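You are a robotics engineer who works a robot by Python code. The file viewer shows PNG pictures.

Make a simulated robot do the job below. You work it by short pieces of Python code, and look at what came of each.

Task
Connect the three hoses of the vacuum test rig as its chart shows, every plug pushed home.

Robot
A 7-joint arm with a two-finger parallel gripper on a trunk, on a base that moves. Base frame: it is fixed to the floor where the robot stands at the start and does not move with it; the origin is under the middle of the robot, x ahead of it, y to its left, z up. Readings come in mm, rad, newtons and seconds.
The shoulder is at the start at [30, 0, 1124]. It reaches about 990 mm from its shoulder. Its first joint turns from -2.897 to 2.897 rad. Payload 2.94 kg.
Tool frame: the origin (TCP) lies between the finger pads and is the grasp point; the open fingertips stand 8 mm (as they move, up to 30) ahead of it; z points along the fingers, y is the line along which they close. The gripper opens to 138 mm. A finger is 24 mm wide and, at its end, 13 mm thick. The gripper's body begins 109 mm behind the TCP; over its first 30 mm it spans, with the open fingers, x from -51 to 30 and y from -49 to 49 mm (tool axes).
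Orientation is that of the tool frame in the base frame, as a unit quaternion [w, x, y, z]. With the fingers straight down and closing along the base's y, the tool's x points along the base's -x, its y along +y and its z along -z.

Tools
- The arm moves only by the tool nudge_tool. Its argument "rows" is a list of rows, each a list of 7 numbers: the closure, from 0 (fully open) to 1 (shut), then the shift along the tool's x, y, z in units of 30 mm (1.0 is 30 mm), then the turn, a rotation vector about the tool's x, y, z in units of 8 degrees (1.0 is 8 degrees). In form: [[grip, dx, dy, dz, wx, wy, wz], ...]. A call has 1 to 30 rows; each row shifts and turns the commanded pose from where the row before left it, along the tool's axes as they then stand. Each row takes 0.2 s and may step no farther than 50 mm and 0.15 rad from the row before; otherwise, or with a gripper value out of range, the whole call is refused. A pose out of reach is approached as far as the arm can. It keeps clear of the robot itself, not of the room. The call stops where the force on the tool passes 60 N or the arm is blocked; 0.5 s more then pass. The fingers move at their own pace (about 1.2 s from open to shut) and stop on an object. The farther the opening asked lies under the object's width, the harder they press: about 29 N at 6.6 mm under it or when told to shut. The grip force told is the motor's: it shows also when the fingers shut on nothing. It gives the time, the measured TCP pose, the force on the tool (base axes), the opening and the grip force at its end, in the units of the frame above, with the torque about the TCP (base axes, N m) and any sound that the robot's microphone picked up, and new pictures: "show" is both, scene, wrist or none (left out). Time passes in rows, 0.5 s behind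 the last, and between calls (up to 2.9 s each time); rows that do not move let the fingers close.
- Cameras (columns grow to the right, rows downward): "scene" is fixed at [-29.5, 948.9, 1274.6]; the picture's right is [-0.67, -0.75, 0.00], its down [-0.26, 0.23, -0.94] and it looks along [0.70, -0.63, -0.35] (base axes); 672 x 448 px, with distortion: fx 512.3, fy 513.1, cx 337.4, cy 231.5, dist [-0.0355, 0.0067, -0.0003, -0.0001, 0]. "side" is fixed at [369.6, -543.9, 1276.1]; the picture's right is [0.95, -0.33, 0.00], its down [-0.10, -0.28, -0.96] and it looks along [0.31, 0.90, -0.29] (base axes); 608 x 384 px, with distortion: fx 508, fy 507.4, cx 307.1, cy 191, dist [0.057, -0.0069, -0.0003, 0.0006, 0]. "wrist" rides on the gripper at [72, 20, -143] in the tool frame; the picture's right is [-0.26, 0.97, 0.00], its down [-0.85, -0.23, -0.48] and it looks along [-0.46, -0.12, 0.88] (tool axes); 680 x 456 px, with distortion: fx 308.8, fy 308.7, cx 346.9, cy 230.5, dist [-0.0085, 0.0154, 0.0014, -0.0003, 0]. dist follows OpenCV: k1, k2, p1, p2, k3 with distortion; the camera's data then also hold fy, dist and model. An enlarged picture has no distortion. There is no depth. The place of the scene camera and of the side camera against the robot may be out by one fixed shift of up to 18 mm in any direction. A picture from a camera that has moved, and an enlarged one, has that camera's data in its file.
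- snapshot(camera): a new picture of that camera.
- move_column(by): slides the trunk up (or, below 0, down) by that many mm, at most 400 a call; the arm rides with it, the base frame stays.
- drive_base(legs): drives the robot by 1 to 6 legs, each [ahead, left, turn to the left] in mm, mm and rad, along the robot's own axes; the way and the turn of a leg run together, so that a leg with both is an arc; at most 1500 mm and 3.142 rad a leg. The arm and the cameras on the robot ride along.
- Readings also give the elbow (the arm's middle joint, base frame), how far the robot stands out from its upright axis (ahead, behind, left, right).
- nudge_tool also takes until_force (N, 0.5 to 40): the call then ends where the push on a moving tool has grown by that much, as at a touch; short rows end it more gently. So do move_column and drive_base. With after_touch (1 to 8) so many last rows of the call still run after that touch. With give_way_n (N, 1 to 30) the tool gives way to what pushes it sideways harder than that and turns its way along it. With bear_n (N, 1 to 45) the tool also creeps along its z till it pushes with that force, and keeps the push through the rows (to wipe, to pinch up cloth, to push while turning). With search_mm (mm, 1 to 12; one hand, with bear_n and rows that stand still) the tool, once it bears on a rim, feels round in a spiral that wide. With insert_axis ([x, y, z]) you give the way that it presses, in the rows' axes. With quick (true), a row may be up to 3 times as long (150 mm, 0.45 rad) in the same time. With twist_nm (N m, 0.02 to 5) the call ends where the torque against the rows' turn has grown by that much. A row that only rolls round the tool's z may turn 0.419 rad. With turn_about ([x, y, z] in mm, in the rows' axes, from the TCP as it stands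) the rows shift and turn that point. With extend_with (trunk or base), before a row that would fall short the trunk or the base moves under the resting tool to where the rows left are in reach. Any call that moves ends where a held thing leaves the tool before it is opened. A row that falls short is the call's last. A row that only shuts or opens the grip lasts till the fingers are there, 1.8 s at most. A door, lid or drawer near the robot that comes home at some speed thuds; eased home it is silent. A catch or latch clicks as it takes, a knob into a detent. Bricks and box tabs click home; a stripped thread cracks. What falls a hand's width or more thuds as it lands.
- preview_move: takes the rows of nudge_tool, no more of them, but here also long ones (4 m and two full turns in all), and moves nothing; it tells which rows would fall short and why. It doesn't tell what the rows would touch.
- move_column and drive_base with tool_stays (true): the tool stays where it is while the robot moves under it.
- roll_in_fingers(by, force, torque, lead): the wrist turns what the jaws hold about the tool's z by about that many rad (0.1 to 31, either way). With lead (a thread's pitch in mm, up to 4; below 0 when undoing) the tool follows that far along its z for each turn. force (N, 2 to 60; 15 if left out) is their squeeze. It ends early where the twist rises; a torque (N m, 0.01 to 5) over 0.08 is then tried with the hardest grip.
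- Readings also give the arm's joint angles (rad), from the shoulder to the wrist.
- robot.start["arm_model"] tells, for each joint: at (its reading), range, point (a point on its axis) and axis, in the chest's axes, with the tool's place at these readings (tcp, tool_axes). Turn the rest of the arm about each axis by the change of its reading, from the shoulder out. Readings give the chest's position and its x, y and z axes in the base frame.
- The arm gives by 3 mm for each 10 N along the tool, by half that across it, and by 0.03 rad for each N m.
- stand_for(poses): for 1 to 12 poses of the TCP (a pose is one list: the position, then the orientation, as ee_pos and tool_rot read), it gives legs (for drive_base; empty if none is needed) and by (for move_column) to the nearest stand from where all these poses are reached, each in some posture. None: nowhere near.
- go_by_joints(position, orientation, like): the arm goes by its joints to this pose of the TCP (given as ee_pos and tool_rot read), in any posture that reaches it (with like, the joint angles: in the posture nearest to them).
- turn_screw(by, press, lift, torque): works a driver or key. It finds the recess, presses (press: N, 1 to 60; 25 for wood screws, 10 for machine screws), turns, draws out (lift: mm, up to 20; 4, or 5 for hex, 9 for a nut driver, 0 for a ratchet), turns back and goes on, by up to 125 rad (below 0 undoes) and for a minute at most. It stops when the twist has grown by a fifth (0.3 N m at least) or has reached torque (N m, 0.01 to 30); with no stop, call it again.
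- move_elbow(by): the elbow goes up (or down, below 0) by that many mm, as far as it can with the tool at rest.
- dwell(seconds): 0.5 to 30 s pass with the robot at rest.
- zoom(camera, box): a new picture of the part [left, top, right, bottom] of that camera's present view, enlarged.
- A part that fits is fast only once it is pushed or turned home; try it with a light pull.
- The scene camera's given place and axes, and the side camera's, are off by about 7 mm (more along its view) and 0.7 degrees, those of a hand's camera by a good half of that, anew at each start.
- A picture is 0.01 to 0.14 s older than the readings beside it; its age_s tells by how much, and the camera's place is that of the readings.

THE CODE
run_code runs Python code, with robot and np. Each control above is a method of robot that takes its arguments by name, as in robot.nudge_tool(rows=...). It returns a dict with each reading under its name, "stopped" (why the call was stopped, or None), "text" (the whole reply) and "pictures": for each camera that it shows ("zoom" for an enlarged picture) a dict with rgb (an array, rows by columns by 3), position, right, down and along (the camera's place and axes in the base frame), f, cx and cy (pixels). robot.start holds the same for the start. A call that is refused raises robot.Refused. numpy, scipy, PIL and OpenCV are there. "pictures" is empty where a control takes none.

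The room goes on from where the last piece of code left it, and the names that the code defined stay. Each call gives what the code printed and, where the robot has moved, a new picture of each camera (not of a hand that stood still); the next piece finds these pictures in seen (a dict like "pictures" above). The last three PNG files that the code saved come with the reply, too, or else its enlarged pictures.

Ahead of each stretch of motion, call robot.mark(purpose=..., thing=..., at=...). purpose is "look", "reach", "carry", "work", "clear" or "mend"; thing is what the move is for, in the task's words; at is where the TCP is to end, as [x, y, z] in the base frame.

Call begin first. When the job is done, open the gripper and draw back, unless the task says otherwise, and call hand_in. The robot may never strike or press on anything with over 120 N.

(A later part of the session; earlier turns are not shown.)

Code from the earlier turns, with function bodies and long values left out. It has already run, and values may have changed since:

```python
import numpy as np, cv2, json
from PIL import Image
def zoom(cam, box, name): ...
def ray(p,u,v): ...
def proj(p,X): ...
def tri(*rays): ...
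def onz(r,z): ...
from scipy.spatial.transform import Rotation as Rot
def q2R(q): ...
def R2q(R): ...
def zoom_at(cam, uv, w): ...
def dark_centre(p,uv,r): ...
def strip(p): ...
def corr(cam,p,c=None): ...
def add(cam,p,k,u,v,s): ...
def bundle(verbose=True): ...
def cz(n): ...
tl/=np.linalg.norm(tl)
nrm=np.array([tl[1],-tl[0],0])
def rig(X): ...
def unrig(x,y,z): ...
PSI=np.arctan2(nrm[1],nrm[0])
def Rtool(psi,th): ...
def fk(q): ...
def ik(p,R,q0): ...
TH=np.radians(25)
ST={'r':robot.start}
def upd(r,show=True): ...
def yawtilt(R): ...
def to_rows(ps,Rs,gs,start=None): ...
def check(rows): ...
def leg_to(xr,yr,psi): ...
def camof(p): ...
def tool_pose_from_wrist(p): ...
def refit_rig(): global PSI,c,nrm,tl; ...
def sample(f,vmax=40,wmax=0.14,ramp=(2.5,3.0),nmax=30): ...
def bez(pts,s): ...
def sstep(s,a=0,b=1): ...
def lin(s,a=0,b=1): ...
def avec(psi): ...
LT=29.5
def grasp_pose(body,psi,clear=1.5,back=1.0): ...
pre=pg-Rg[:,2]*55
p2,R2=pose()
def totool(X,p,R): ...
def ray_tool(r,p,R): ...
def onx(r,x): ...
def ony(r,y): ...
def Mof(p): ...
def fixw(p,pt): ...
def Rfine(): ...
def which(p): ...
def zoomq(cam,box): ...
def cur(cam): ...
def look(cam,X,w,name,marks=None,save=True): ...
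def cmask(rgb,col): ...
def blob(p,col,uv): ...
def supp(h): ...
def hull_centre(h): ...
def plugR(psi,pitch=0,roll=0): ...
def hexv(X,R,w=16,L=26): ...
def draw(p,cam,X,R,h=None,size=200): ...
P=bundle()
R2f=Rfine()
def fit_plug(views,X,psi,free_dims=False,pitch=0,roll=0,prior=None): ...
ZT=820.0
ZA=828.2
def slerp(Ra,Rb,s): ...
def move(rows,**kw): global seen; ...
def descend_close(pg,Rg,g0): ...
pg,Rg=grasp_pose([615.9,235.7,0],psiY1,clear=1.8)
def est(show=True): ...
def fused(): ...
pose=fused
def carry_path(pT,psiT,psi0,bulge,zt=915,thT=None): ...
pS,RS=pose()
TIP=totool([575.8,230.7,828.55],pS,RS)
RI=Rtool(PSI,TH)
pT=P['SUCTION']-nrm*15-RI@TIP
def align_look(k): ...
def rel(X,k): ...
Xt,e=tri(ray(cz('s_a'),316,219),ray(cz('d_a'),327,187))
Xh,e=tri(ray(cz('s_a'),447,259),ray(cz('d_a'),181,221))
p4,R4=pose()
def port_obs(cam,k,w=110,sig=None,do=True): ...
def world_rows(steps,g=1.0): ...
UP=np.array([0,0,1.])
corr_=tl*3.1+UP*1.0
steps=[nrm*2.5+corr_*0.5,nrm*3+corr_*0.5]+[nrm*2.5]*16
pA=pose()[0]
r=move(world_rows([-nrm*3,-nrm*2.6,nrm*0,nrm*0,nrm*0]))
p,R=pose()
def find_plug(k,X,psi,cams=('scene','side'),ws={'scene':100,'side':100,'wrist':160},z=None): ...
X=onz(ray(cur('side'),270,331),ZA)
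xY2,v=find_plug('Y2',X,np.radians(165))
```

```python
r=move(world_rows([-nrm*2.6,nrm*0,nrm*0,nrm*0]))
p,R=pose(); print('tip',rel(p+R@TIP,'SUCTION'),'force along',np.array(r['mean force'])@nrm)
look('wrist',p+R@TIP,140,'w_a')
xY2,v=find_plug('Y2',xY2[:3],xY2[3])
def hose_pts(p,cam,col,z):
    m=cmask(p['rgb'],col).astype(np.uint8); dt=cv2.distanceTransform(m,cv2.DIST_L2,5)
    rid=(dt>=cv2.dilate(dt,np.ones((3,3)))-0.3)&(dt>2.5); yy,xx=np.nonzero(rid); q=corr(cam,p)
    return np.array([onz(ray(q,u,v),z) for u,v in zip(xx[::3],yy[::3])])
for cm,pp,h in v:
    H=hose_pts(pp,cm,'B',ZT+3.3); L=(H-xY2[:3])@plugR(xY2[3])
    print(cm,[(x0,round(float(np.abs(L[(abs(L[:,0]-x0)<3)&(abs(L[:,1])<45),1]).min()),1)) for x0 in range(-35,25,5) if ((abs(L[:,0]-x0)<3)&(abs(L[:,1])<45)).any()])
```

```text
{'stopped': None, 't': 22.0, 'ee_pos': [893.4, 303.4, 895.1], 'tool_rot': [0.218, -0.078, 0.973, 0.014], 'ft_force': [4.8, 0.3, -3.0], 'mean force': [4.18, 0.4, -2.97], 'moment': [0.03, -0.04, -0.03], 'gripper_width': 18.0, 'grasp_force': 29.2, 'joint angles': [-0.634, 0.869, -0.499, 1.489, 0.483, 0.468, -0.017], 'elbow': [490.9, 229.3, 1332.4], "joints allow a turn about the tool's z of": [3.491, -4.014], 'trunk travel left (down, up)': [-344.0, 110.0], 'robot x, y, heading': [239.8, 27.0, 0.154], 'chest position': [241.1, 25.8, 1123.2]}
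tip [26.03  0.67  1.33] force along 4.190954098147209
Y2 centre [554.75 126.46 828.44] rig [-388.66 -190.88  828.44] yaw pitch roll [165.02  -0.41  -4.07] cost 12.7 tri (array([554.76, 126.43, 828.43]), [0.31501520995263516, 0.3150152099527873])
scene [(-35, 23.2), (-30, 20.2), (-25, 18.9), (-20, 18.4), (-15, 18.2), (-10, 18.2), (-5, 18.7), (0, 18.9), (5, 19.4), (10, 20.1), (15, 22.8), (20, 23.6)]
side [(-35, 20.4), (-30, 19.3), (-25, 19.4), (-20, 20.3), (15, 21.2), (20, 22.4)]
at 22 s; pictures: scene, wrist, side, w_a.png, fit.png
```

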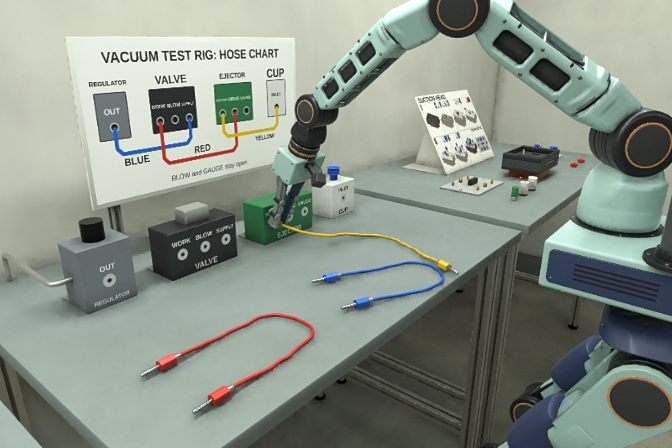

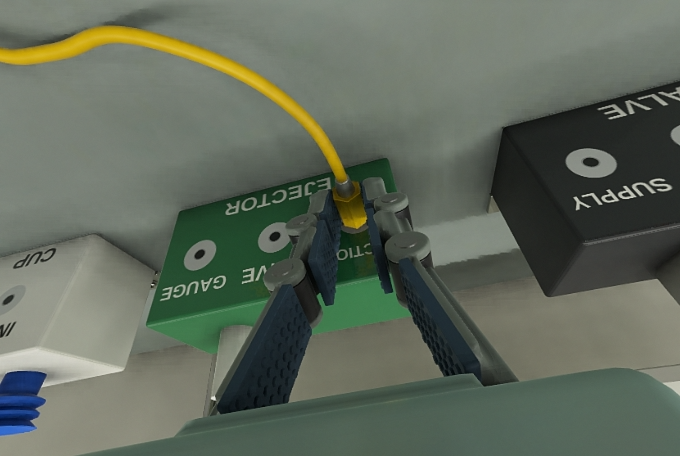

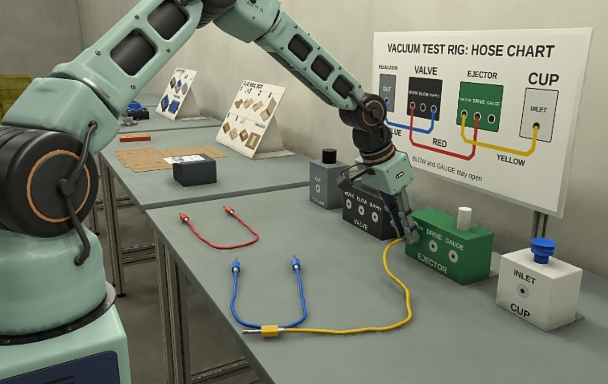

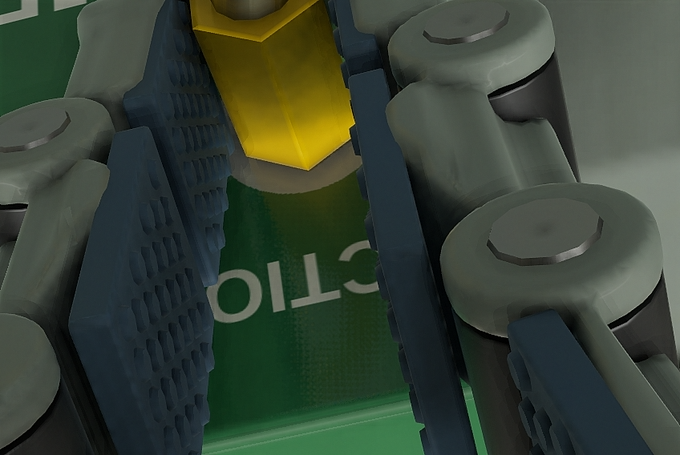

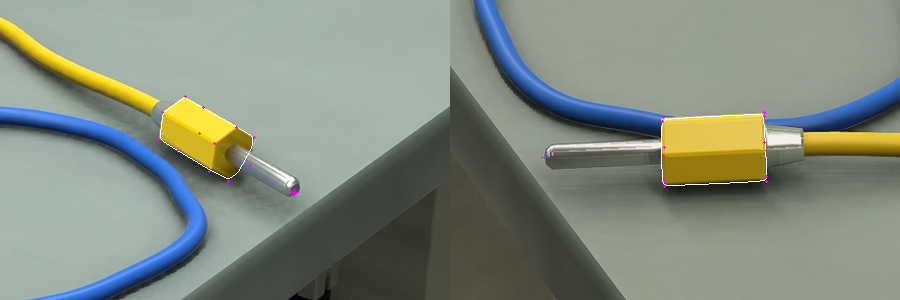

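```python
def compose(cp,cR,mp,mR,tp,tR): return cp+cR@(mR.T@(tp-mp)), cR@mR.T@tR
Rg1=Rtool(np.radians(189.0230215),TH)
cp,cR=pre.copy(),Rg1
print('after 1',p2-cp,np.degrees(Rot.from_matrix(R2f@cR.T).as_rotvec()))
cp,cR=compose(cp,cR,p2,R2f,pg,Rg); print('after 2',pS-cp,np.degrees(Rot.from_matrix(RS@cR.T).as_rotvec()))
cp,cR=compose(cp,cR,pS,RS,pT,RI); print('after 3',p4-cp,np.degrees(Rot.from_matrix(R4@cR.T).as_rotvec()))
cp=cp+corr_+nrm*(45.5-5.6-2.6); print('now',pose()[0]-cp,np.degrees(Rot.from_matrix(pose()[1]@cR.T).as_rotvec()))
xB1,v=find_plug('B1',P['B1c'],np.radians(76.5))
```

```text
after 1 [ 1.04 -0.57 -0.75] [-0.03  0.22 -0.06]
after 2 [0.11 1.4  0.16] [0.23 0.01 0.07]
after 3 [ 1.12 -1.38 -0.48] [-0.13 -0.13  0.05]
now [ 4.   -0.13  0.52] [ 0.01 -0.22  0.  ]
B1 centre [671.02 343.46 828.01] rig [-239.76    5.17  828.01] yaw pitch roll [72.09 -4.78 -6.39] cost 92.0 tri (array([671.26, 343.93, 827.38]), [0.628576549666768, 0.6285765496666025])
at 22 s; pictures: fit.png
```

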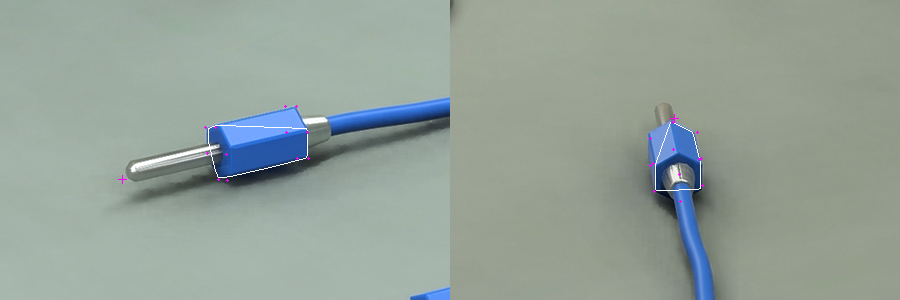

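```python
def cmask(rgb,col):
    a=cv2.GaussianBlur(rgb.astype(np.float32),(0,0),0.8); R_,G_,B_=a[...,0],a[...,1],a[...,2]; s=a.sum(2)+30
    if col=='Y': return (np.minimum(R_,G_*1.15)-B_)/s>0.19
    if col=='B': return ((B_-R_)/s>0.15)&(B_>45)&((B_-G_)/s>0.085)
    if col=='R': return (R_-G_)/s>0.17
xB1,v=find_plug('B1',P['B1c'],np.radians(76.5))
CMD={'p':cp+np.array([0.5,-0.1,-0.2]),'R':cR}
def to_rows(ps,Rs,gs,start=None):
    p,R=(CMD['p'],CMD['R']) if start is None else start
    rows=[]
    for pn,Rn,g in zip(ps,Rs,gs):
        d=R.T@(pn-p); w=Rot.from_matrix(R.T@Rn).as_rotvec()
        rows.append([float(g)]+[float(x) for x in d/30]+[float(x) for x in w/np.radians(8)])
        p,R=pn,Rn
    return rows
def world_rows(steps,g=1.0):
    R=CMD['R']; return [[float(g)]+[float(x) for x in R.T@np.array(d)/30]+[0.,0.,0.] for d in steps]
def move(rows,**kw):
    global seen
    r=robot.nudge_tool(rows=rows,show='both',**kw); ST['r']=r; seen=dict(seen); seen.update(r['pictures'])
    print({k:r[k] for k in r if k not in('pictures','text','arm_model','chest axes','stands out','chest position','robot x, y, heading','tool_rot','elbow')})
    p,R=CMD['p'],CMD['R']
    for w in rows:
        p=p+R@np.array(w[1:4])*30; R=R@Rot.from_rotvec(np.array(w[4:])*np.radians(8)).as_matrix()
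    CMD['p'],CMD['R']=p,R
    pm,Rm=pose(); print('measured - commanded',pm-p,np.degrees(Rot.from_matrix(Rm@R.T).as_rotvec()))
    if r['stopped']: print('STOPPED',r['text']); CMD['p'],CMD['R']=pm,Rm
    return r
GO=1-34/138
def reach_rows(pg,Rg,psi0,psi1,lift=90,drop=95,mid=None,close=True,gopen=GO):
    pS,RS=CMD['p'],CMD['R']; ps0,th0=yawtilt(RS); ps0=psi0+((ps0-psi0+np.pi)%(2*np.pi)-np.pi)
    pts=[pS,pS-RS[:,2]*lift]+([mid] if mid is not None else [])+[pg-Rg[:,2]*drop,pg-Rg[:,2]*45]
    th1=yawtilt(Rg)[1]
    def f(s):
        if s<0.85:
            t=s/0.85; u=lin(t,0.12,0.97)
            return bez(pts,t),Rtool(ps0+(psi1-ps0)*u,th0+(th1-th0)*u)
        return pg-Rg[:,2]*45*(1-s)/0.15,Rg
    ps,Rs,ss=sample(f,vmax=30,ramp=(2,4))
    rows=[[gopen,0,0,0,0,0,0]]+to_rows(ps,Rs,[gopen]*len(ps))
    if close: rows+=[[gopen,0,0,0,0,0,0],[1,0,0,0,0,0,0]]
    return rows,ps,Rs
psiB1=np.radians(76.6)
pg,Rg=grasp_pose([670.7,343.6,0],psiB1,clear=1.8,back=1.5)
rows,ps,Rs=reach_rows(pg,Rg,PSI,psiB1); print(check(rows))
for p_,R_ in list(zip(ps,Rs)): print(rig(p_+R_[:,2]*LT),round(np.degrees(yawtilt(R_)[0])))
print(robot.preview_move(rows=rows)['text'])
```

```text
B1 centre [670.49 343.71 828.34] rig [-240.25    5.5   828.34] yaw pitch roll [76.33 -1.17 -2.31] cost 16.8 tri (array([670.49, 343.75, 828.35]), [0.1516532771986874, 0.151653277198607])
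(18, np.float64(28.2), np.float64(0.132))
[-21.95 -68.46 874.27] 9
[-35.62 -67.66 890.27] 9
[-57.88 -64.25 904.04] 16
[-84.4  -59.74 912.36] 23
[-112.58  -54.69  916.02] 30
[-141.11  -49.22  915.97] 37
[-169.54  -43.25  912.72] 45
[-196.92  -36.74  906.41] 52
[-220.26  -30.06  897.61] 60
[-237.61  -23.42  886.91] 67
[-247.13  -16.95  874.86] 75
[-245.74   -8.42  855.62] 77
[-242.9    -1.54  839.65] 77
[-241.19    2.59  830.07] 77
[-240.62    3.97  826.87] 77
every row is in reach
at 22 s; pictures: scene, wrist, side, fit.png
```

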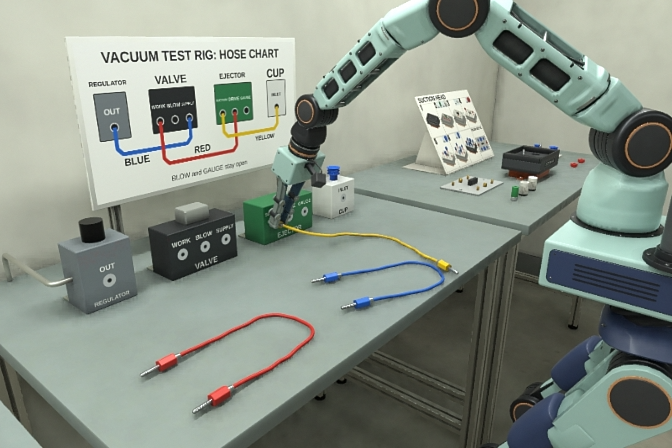

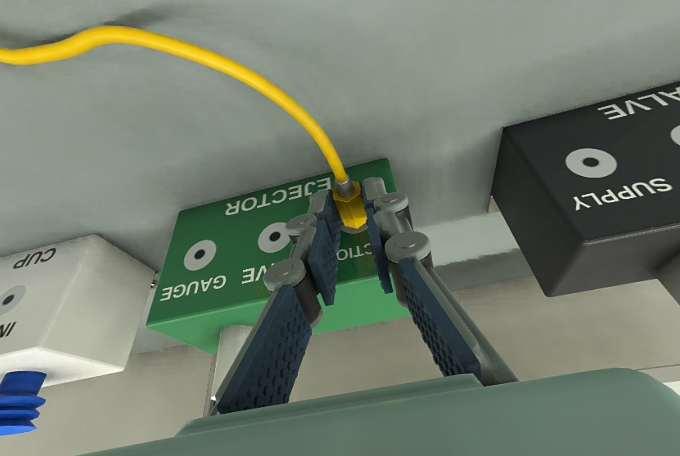

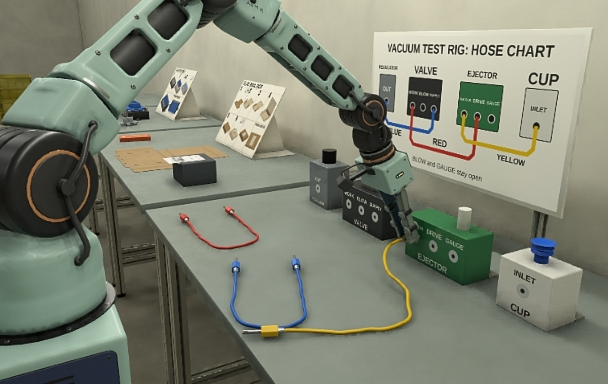

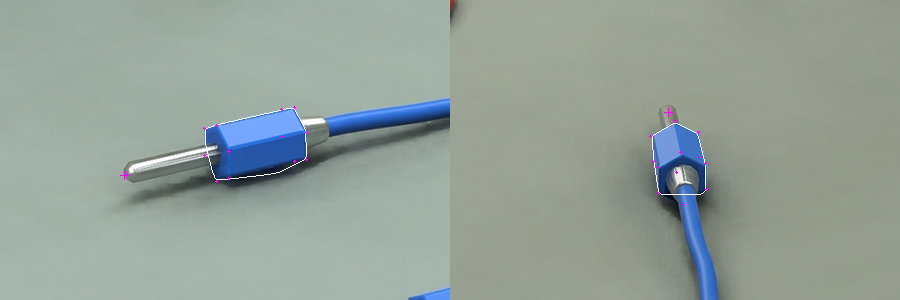

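```python
def release(thing,g=GO,back=36):
    z=CMD['R'][:,2]
    robot.mark(purpose='clear',thing=thing,at=[float(x) for x in CMD['p']-z*back])
    return move([[g,0,0,0,0,0,0]]+world_rows([-z*back*0.25,-z*back*0.42,-z*back*0.33],g))
def reach_rows(pg,Rg,psi0,psi1,lift=35,drop=95,mid=None,close=True,gopen=GO,stop=0,u0=0.03):
    pS,RS=CMD['p'],CMD['R']; ps0,th0=yawtilt(RS); ps0=psi0+((ps0-psi0+np.pi)%(2*np.pi)-np.pi)
    pts=[pS,pS-RS[:,2]*lift]+([mid] if mid is not None else [])+[pg-Rg[:,2]*drop,pg-Rg[:,2]*45]
    th1=yawtilt(Rg)[1]
    def f(s):
        if s<0.85:
            t=s/0.85; u=lin(t,u0,0.97)
            return bez(pts,t),Rtool(ps0+(psi1-ps0)*u,th0+(th1-th0)*u)
        return pg-Rg[:,2]*(stop+(45-stop)*(1-s)/0.15),Rg
    ps,Rs,ss=sample(f,vmax=30,ramp=(2,4))
    rows=to_rows(ps,Rs,[gopen]*len(ps))
    if close: rows+=[[gopen,0,0,0,0,0,0],[1,0,0,0,0,0,0]]
    return rows,ps,Rs
r=release('yellow plug in SUCTION')
look('scene',P['SUCTION']-nrm*15,100,'s_p')
rows,ps,Rs=reach_rows(pg,Rg,PSI,psiB1); print(check(rows))
robot.mark(purpose='reach',thing='blue hose, first plug',at=[float(x) for x in pg])
r=move(rows)
def grasp_look(X):
    p,R=CMD['p'],CMD['R']; m=[p+R@TIP]
    look('scene',X,100,'s_g',m); look('wrist',X,200,'w_g',m)
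grasp_look(np.array([670.6,343.6,828.2]))
```

```text
{'stopped': None, 't': 24.6, 'ee_pos': [874.4, 301.6, 928.1], 'ft_force': [0.9, 1.1, 0.3], 'moment': [-0.02, 0.02, -0.04], 'gripper_width': 33.4, 'grasp_force': 0.0, 'joint angles': [-0.679, 0.784, -0.532, 1.555, 0.454, 0.49, 0.002], "joints allow a turn about the tool's z of": [3.491, -4.014], 'trunk travel left (down, up)': [-344.0, 110.0]}
measured - commanded [0.84 0.09 0.44] [-0.1  -0.22  0.02]
(16, np.float64(28.8), np.float64(0.134))
{'stopped': None, 't': 28.4, 'ee_pos': [667.9, 330.8, 854.0], 'ft_force': [0.2, 0.0, 0.1], 'mean force': [0.09, 0.39, 0.13], 'moment': [0.01, 0.04, 0.0], 'gripper_width': 17.8, 'grasp_force': 28.7, 'joint angles': [0.038, 0.648, 0.41, 2.086, 0.506, 0.201, -1.401], "joints allow a turn about the tool's z of": [5.061, -3.142], 'trunk travel left (down, up)': [-344.0, 110.0]}
measured - commanded [ 0.93 -0.1  -0.28] [-0.09 -0.02  0.06]
s_g [[215.9, 251.5]]
w_g [[381.8, 347.8]]
at 28 s; pictures: scene, wrist, side, s_p.png, s_g.png, w_g.png
```

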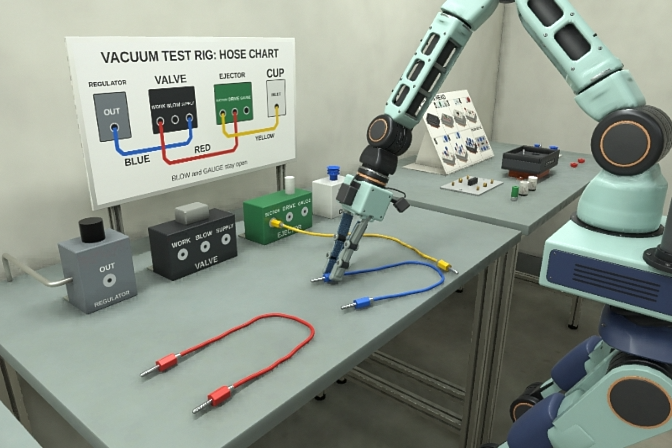

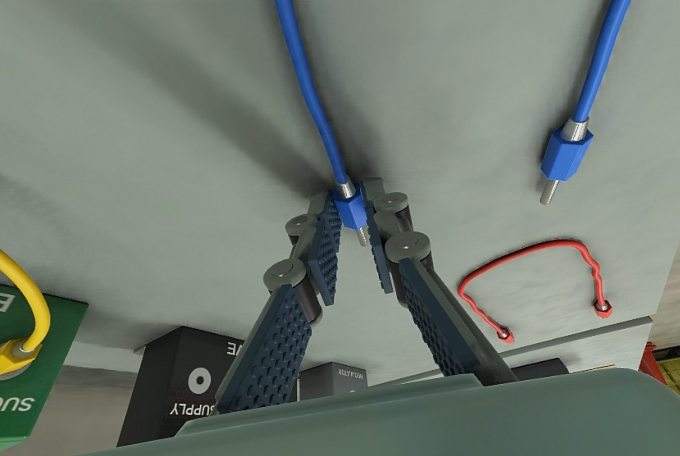

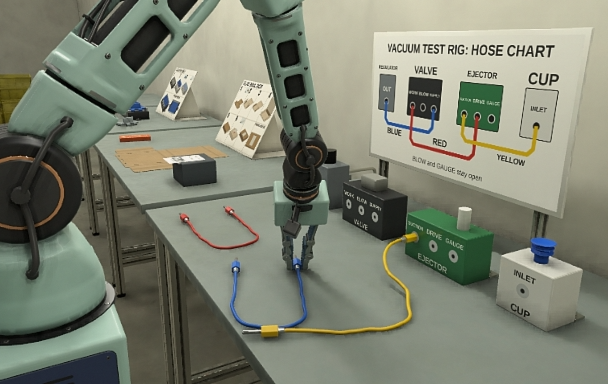

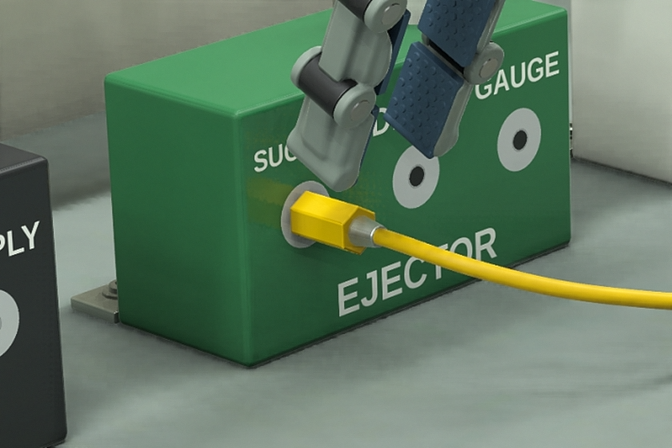

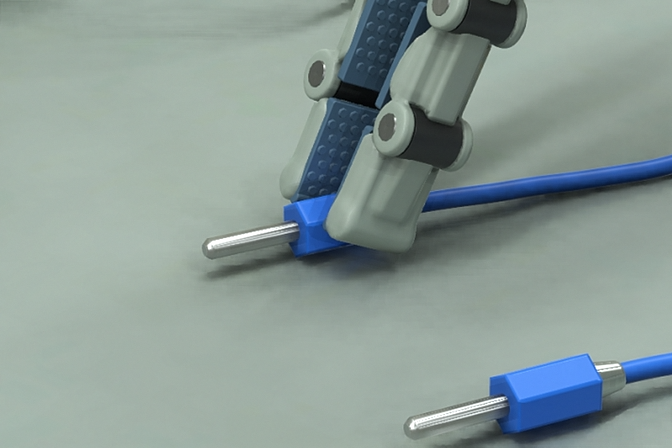

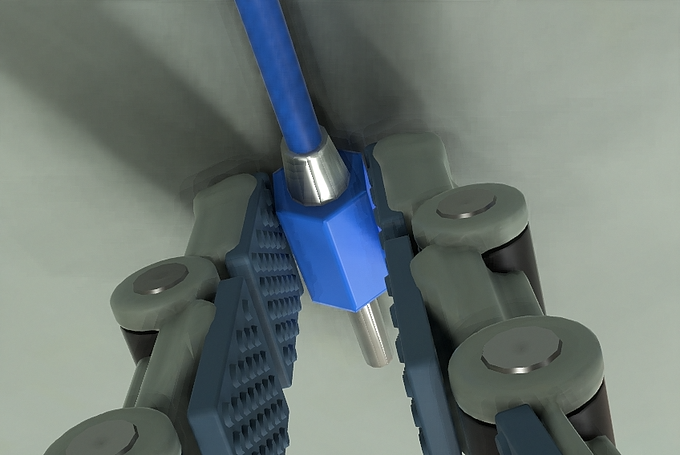

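```python
def carry_path(pT,psiT,psi0,bulge,zt=915,lead=55):
    pS,RS=CMD['p'],CMD['R']; ps0,th0=yawtilt(RS); ps0=psi0+((ps0-psi0+np.pi)%(2*np.pi)-np.pi)
    a=pS+[0,0,(zt-pS[2])*1.0]; m=(pS+pT)/2+bulge; m[2]=zt+10; b=pT-nrm*lead; b[2]=pT[2]+12
    def f(s): 
        u=lin(s,0.05,0.93)
        return bez([pS,a,m,b,pT],s),Rtool(ps0+(psiT-ps0)*u,th0+(TH-th0)*u)
    return f
CMD['p']=CMD['p']+np.array([0.5,0,0])
TIP=np.array([-38.4,0,45.6])
pT=P['SUPPLY']-nrm*14-RI@TIP
ps,Rs,ss=sample(carry_path(pT,PSI,psiB1,tl*30-nrm*10,zt=910),vmax=25,wmax=0.12)
rows=to_rows(ps,Rs,[1]*len(ps)); print(check(rows),pT)
pv=robot.preview_move(rows=rows)['text']; print(pv)
if pv.startswith('every row is in reach'):
    robot.mark(purpose='carry',thing='blue hose, first plug to valve SUPPLY',at=[float(x) for x in pT])
    r=move(rows); align_look('SUPPLY')
```

```text
(14, np.float64(20.8), np.float64(0.116)) [830.47 434.38 893.83]
every row is in reach
{'stopped': 'stopped in row 8: the held thing left the tool; the commanded pose is now the measured one', 't': 30.4, 'ee_pos': [724.7, 387.6, 905.5], 'ft_force': [-0.3, 1.5, -0.8], 'moment': [-0.02, -0.05, -0.02], 'gripper_width': 0.0, 'grasp_force': 23.7, 'joint angles': [-0.599, 0.576, -0.15, 1.908, 0.543, 0.269, -0.621], "joints allow a turn about the tool's z of": [4.189, -3.84], 'trunk travel left (down, up)': [-344.0, 110.0], 'stopped in row 8': 'the held thing left the tool; the commanded pose is now the measured one'}
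measured - commanded [-105.96  -46.78   11.59] [ 0.13  0.33 35.42]
STOPPED t: 30.4
ee_pos: [724.7, 387.6, 905.5]
tool_rot: [0.197, -0.369, 0.905, 0.083]
ft_force: [-0.3, 1.5, -0.8]
moment: [-0.02, -0.05, -0.02]
gripper_width: 0.0
grasp_force: 23.7
joint angles: [-0.599, 0.576, -0.15, 1.908, 0.543, 0.269, -0.621]
elbow: [438.4, 181.9, 1408.7]
joints allow a turn about the tool's z of: [4.189, -3.84]
trunk travel left (down, up): [-344.0, 110.0]
robot x, y, heading: [239.8, 26.9, 0.154]
stands out: [560.0, 283.0, 307.0, 283.0]
chest position: [240.2, 25.6, 1123.7]
chest axes: [[0.9873, 0.1589, 0.0002], [-0.1589, 0.9873, -0.0002], [-0.0003, 0.0002, 1.0]]
stopped in row 8: the held thing left the tool; the commanded pose is now the measured one
s_a [[24.0, 141.4], [312.8, 215.1]]
d_a [[636.2, 158.4], [327.8, 187.4]]
w_a [[68.8, 546.9], [339.6, 227.9]]
at 30 s; pictures: scene, wrist, side, s_a.png, d_a.png, w_a.png
```

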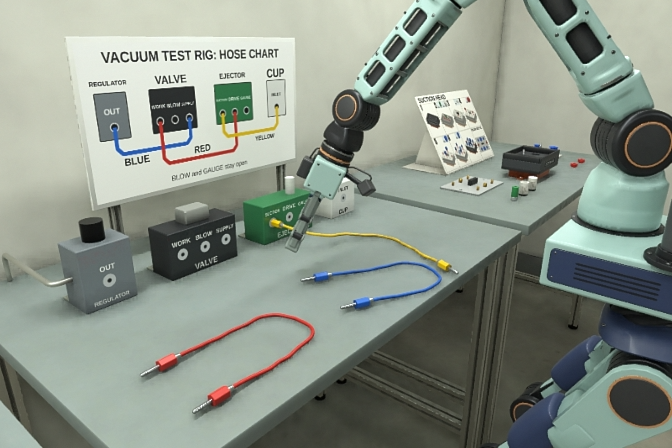

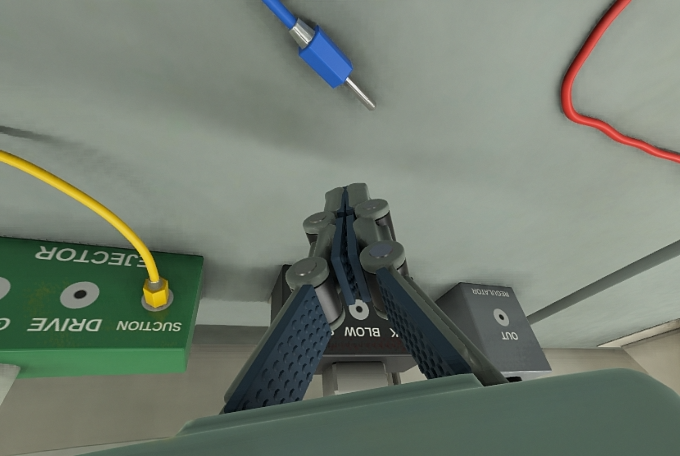

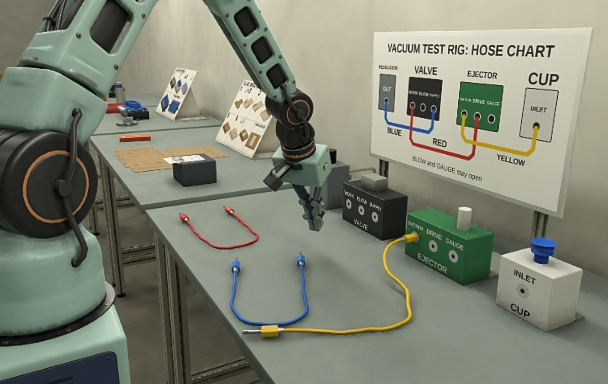

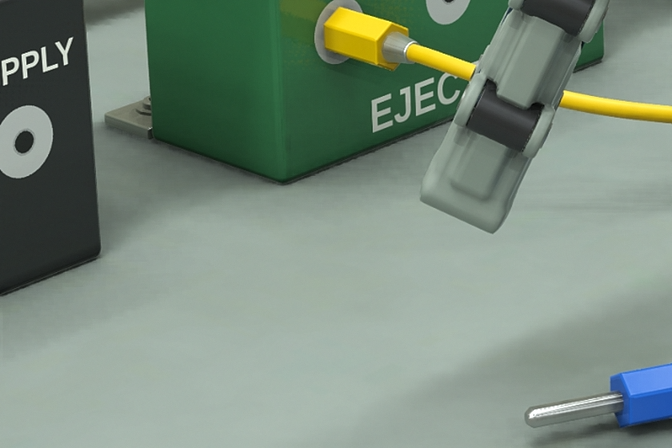

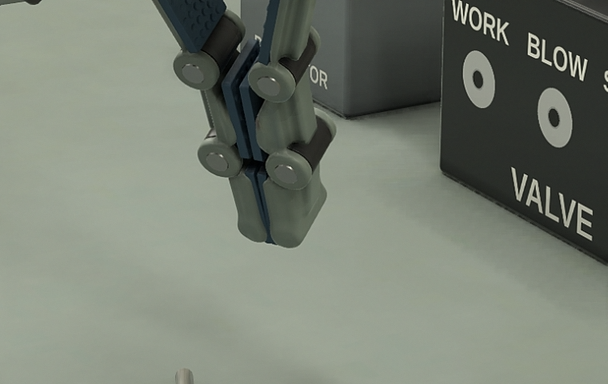

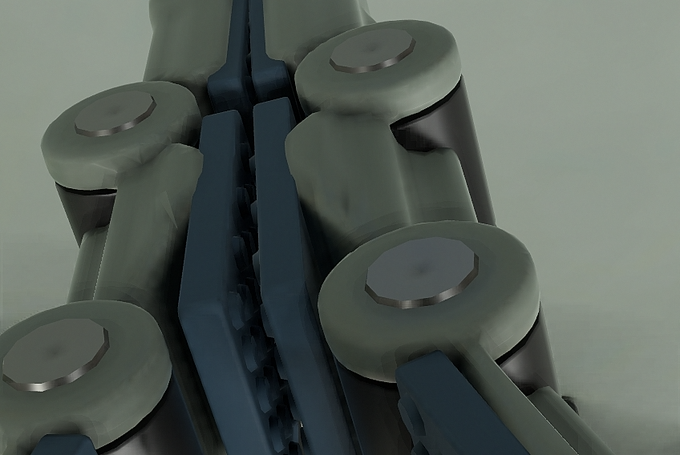

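```python
X=onz(ray(cur('wrist'),326,58),ZA); print(X)
xB1,v=find_plug('B1',X,np.radians(77),cams=('scene','side','wrist'))
look('wrist',X,170,'w_b'); 
TH=np.radians(13)
Bc=np.array(ST['r']['chest position']); Rb=np.array(ST['r']['chest axes']).T
R=Rtool(PSI,TH); print(ik(Rb.T@(P['SUPPLY']-nrm*13-R[:,2]*24-Bc),Rb.T@R,np.array([0,0.5,0,1.3,0,1.2,0])))
xB2,v=find_plug('B2',P['B2c'],np.radians(77))
```

```text
[683.95 358.14 828.2 ]
B1 centre [684.14 357.65 828.99] rig [-224.57   17.12  828.99] yaw pitch roll [72.34 -1.64 -2.7 ] cost 72.6 tri (array([684.68, 357.11, 828.48]), [0.3449434230811773, 1.0302492307348974, 1.1787373680846105])
(array([-0.47,  1.13, -0.  ,  0.79, -0.12,  1.02,  0.53]), np.float64(0.0008285374707239596))
B2 centre [553.3  371.28 828.62] rig [-351.65   51.13  828.62] yaw pitch roll [75.48 -1.74 -3.18] cost 22.2 tri (array([553.26, 371.33, 828.57]), [0.16360034671821924, 0.16360034671839752])
at 30 s; pictures: w_b.png, fit.png
```

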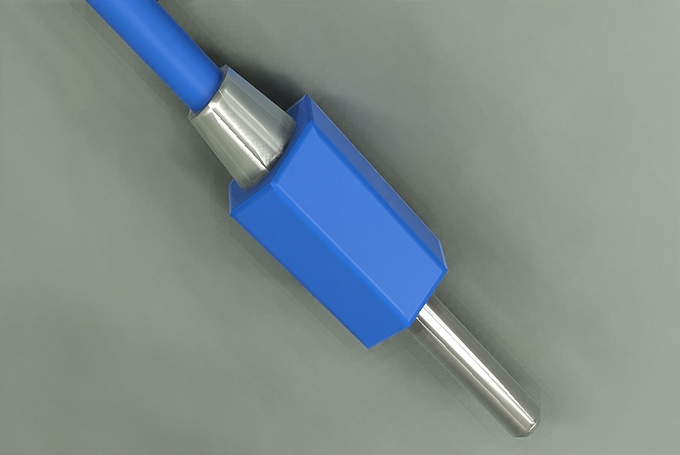

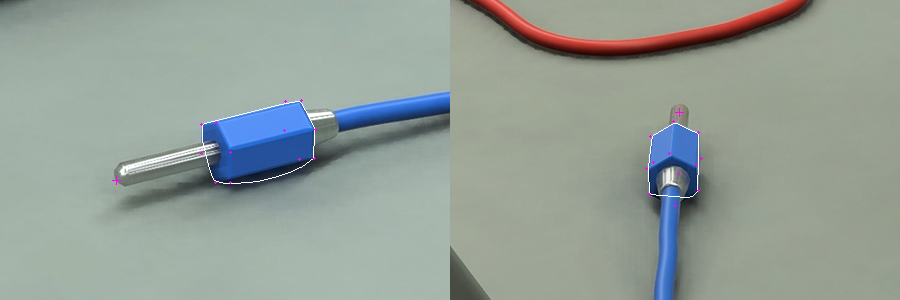

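```python
ZT=819.3
psiB1=np.radians(72.4)
pg,Rg=grasp_pose([684.5,357.3,0],psiB1,clear=0.0,back=2.0)
rows,ps,Rs=reach_rows(pg,Rg,np.radians(44),psiB1,lift=5,drop=60,close=False,stop=6)
print(check(rows))
for p_,R_ in list(zip(ps,Rs)): print(rig(p_+R_[:,2]*LT),np.degrees(yawtilt(R_)).round())
robot.mark(purpose='mend',thing='blue hose, first plug: grip it anew after it slipped',at=[float(x) for x in pg])
r=move(rows)
X=np.array([684.5,357.3,828.3])
p,R=CMD['p'],CMD['R']; T=p+np.array([[sx*12,sy*17,28.8] for sy in(1,-1) for sx in (1,-1)])@R.T
look('scene',X,100,'s_g',T); look('side',X,100,'d_g',T); look('wrist',X,200,'w_g')
```

```text
(9, np.float64(20.7), np.float64(0.12))
[-171.65   46.59  879.47] [46. 24.]
[-180.16   41.04  880.32] [51. 22.]
[-197.14   28.87  879.73] [57. 19.]
[-214.96   15.85  876.7 ] [63. 17.]
[-227.47    7.    870.74] [70. 14.]
[-228.69    7.91  856.02] [72. 13.]
[-227.07   11.14  840.37] [72. 13.]
[-226.1    13.08  830.98] [72. 13.]
[-225.77   13.73  827.85] [72. 13.]
{'stopped': None, 't': 32.5, 'ee_pos': [681.3, 347.0, 858.3], 'ft_force': [0.6, -0.3, 1.1], 'moment': [-0.03, -0.02, 0.0], 'gripper_width': 34.2, 'grasp_force': 0.0, 'joint angles': [-0.457, 0.644, -0.042, 1.89, 0.38, 0.461, -1.012], "joints allow a turn about the tool's z of": [4.538, -3.142], 'trunk travel left (down, up)': [-344.0, 110.0]}
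measured - commanded [0.51 0.   1.61] [-0.11  0.09  0.14]
s_g [[405.3, 245.6], [332.0, 242.8], [360.9, 200.6], [289.1, 197.4]]
d_g [[254.0, 218.8], [253.3, 174.8], [355.9, 217.6], [353.2, 173.6]]
at 33 s; pictures: scene, wrist, side, s_g.png, d_g.png, w_g.png
```

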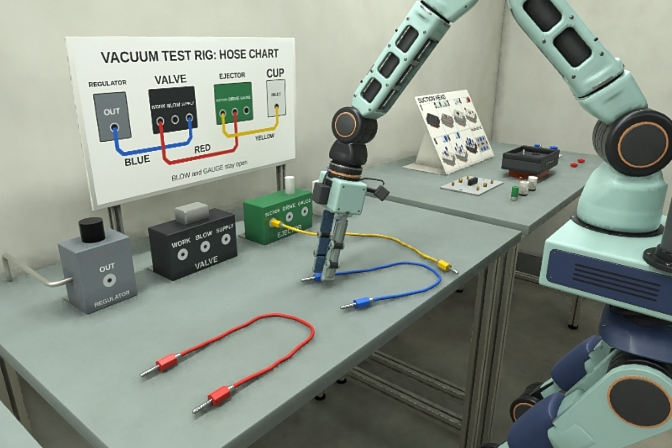

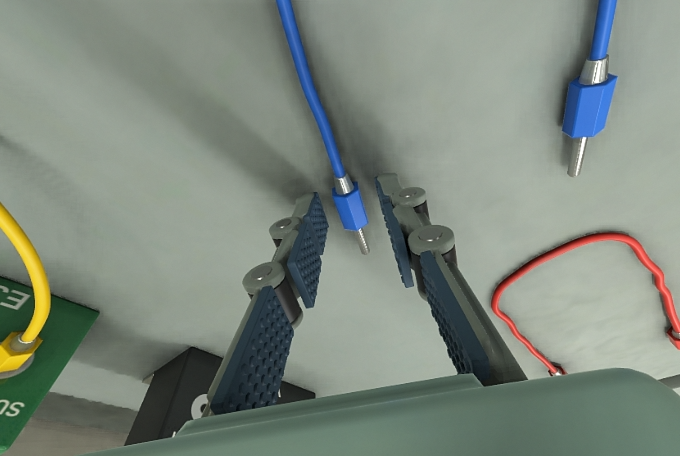

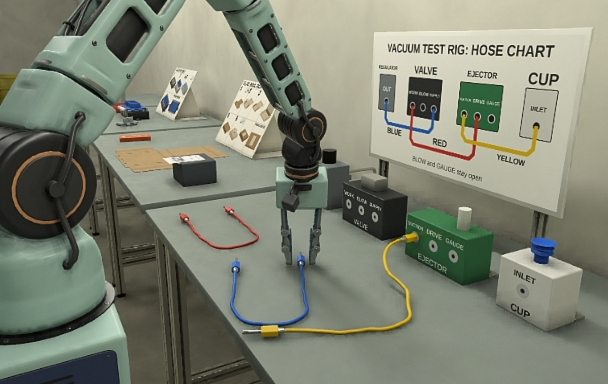

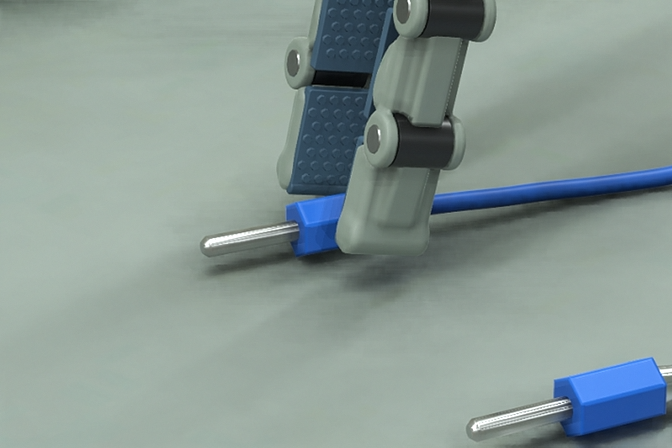

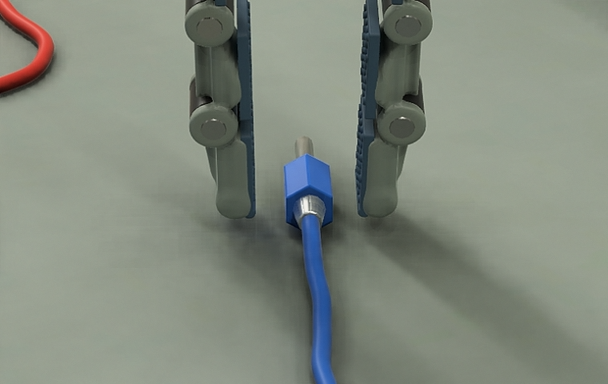

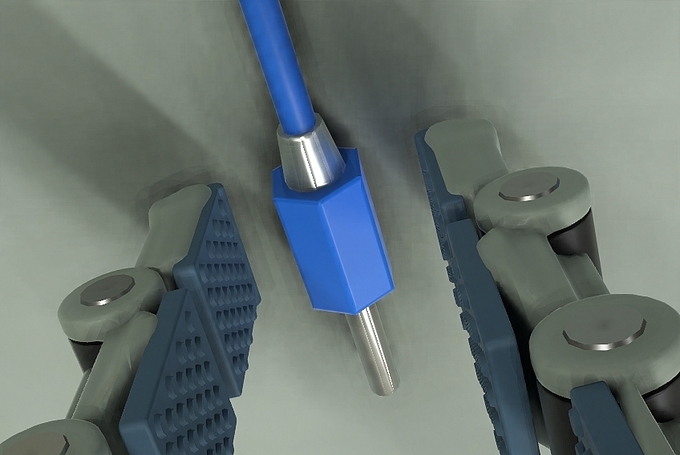

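```python
z=CMD['R'][:,2]
rows=world_rows([z*2.2,z*2.2]+[-UP*1.0]*8,GO)+world_rows([UP*1.0],GO)+[[1,0,0,0,0,0,0]]+[[1,0,0,0,0,0,0]]
r=move(rows,until_force=3,after_touch=3)
p,R=pose(); print(p,np.degrees(yawtilt(R)),'lowest corner z',(p+R@[12,0,29.3])[2]); est()
T=p+np.array([[sx*12,sy*9,29.3] for sy in(1,-1) for sx in (1,-1)])@R.T
look('scene',X,100,'s_g',T); look('side',X,100,'d_g',T); look('wrist',X,200,'w_g')
```

```text
{'stopped': None, 't': 35.3, 'ee_pos': [682.2, 347.8, 852.5], 'ft_force': [-1.1, -1.2, -0.5], 'mean force': [-0.12, -0.16, -0.28], 'moment': [0.0, 0.0, 0.02], 'gripper_width': 17.8, 'grasp_force': 28.7, 'joint angles': [-0.452, 0.658, -0.037, 1.887, 0.382, 0.45, -1.014], "joints allow a turn about the tool's z of": [4.538, -3.142], 'a touch in row 6; it went on from row 11': '', 'trunk travel left (down, up)': [-344.0, 109.0]}
measured - commanded [ 0.4  -1.77  7.5 ] [-0.11  0.2   0.2 ]
[682.18 346.96 852.8 ] [72.6  12.83] lowest corner z 821.5698271233807
ee [682.18 346.96 852.8 ] cam-ee [-0.63 -0.53  0.79] fk-ee [0.21 1.78 0.82]
s_g [[395.4, 246.1], [322.6, 243.7], [371.7, 222.4], [299.7, 219.7]]
d_g [[280.6, 230.9], [279.2, 186.8], [334.5, 230.2], [332.0, 186.3]]
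at 35 s; pictures: scene, wrist, side, s_g.png, d_g.png, w_g.png
```

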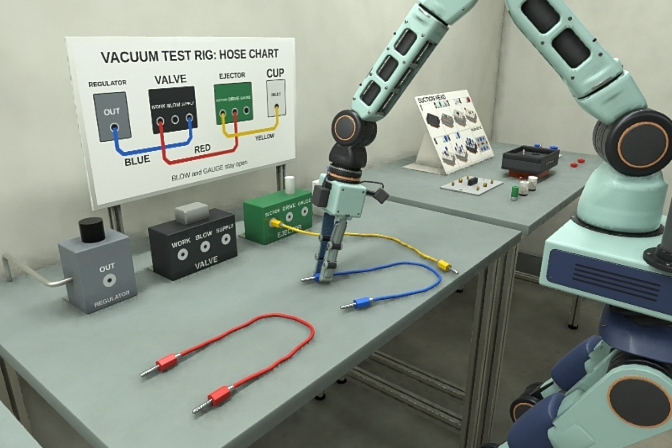

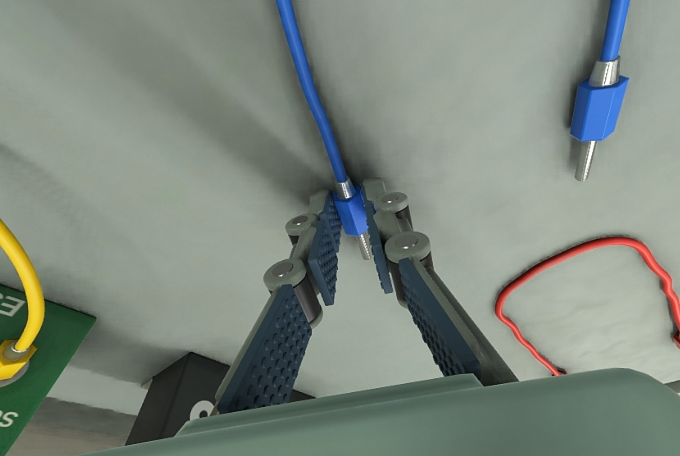

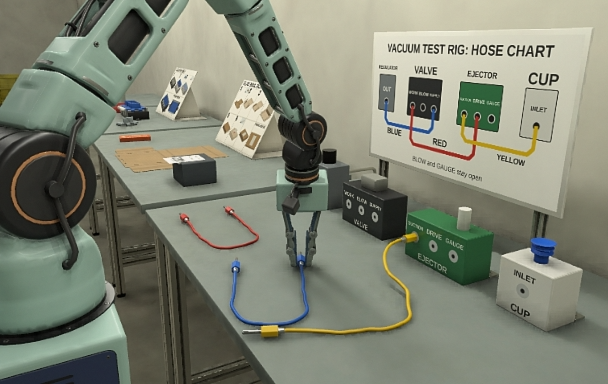

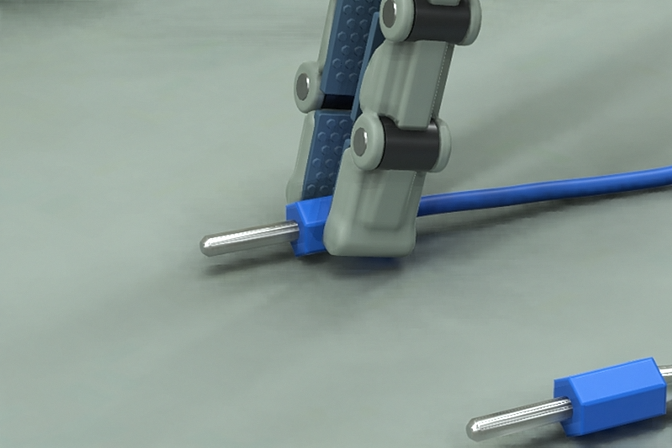

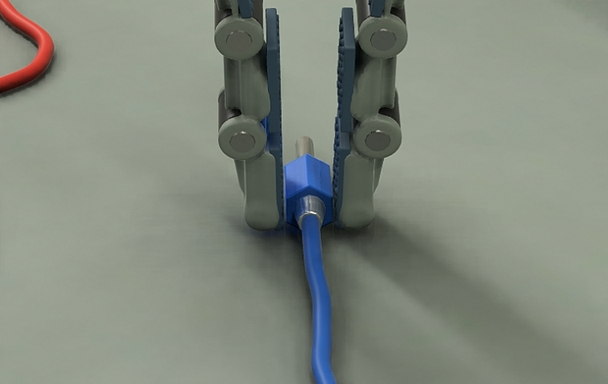

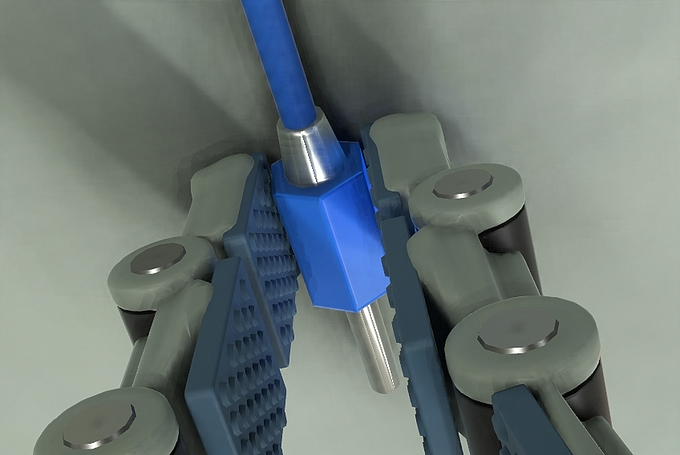

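```python
CMD['p']=np.array([682.1,348.0,852.6]); CMD['R']=Rtool(psiB1+np.radians(0.1),TH-np.radians(0.1))
Xt,e=tri(ray(cz('s_g'),210,246),ray(cz('d_g'),304,144)); print(Xt,e)
TIP=totool(np.array([684.5,357.3,828.3])+avec(psiB1)*40,CMD['p'],CMD['R']); print(TIP,totool(Xt,CMD['p'],CMD['R'])); TIP[1]=0
def carry_path(pT,psiT,psi0,bulge,zt=915,lead=55,u0=0.12):
    pS,RS=CMD['p'],CMD['R']; ps0,th0=yawtilt(RS); ps0=psi0+((ps0-psi0+np.pi)%(2*np.pi)-np.pi)
    a0=pS+[0,0,(zt-pS[2])*0.5]; a=pS+[0,0,(zt-pS[2])*1.0]; m=(pS+pT)/2+bulge; m[2]=zt+10; b=pT-nrm*lead; b[2]=pT[2]+12
    def f(s): 
        u=lin(s,u0,0.95)
        return bez([pS,a0,a,m,b,pT],s),Rtool(ps0+(psiT-ps0)*u,th0+(TH-th0)*u)
    return f
RI=Rtool(PSI,TH)
pT=P['SUPPLY']-nrm*14-RI@TIP
ps,Rs,ss=sample(carry_path(pT,PSI,psiB1,tl*20-nrm*10,zt=905),vmax=20,wmax=0.11,ramp=(4,3))
rows=to_rows(ps,Rs,[1]*len(ps)); print(check(rows),pT)
pv=robot.preview_move(rows=rows)['text']; print(pv)
if pv.startswith('every row is in reach'):
    robot.mark(purpose='carry',thing='blue hose, first plug to valve SUPPLY',at=[float(x) for x in pT])
    r=move(rows); align_look('SUPPLY')
```

```text
[697.38 394.78 828.41] [0.1514949907072386, 0.1514949907071063]
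[-42.91   0.44  34.76] [-42.57  -0.51  34.56]
(16, np.float64(18.8), np.float64(0.104)) [834.85 435.07 892.94]
every row is in reach
{'stopped': None, 't': 38.8, 'ee_pos': [835.7, 434.6, 892.6], 'ft_force': [0.1, 0.3, -0.5], 'moment': [0.03, 0.01, 0.01], 'gripper_width': 17.8, 'grasp_force': 29.1, 'joint angles': [-0.764, 1.037, -0.52, 1.098, 0.426, 0.904, 0.286], "joints allow a turn about the tool's z of": [2.967, -3.84], 'trunk travel left (down, up)': [-344.0, 109.0]}
measured - commanded [ 0.34 -0.56 -0.77] [0.13 0.   0.13]
s_a [[287.4, 204.4], [316.3, 216.3]]
d_a [[355.2, 179.5], [326.4, 187.5]]
w_a [[363.0, 293.7], [339.5, 227.9]]
at 39 s; pictures: scene, wrist, side, s_a.png, d_a.png, w_a.png
```

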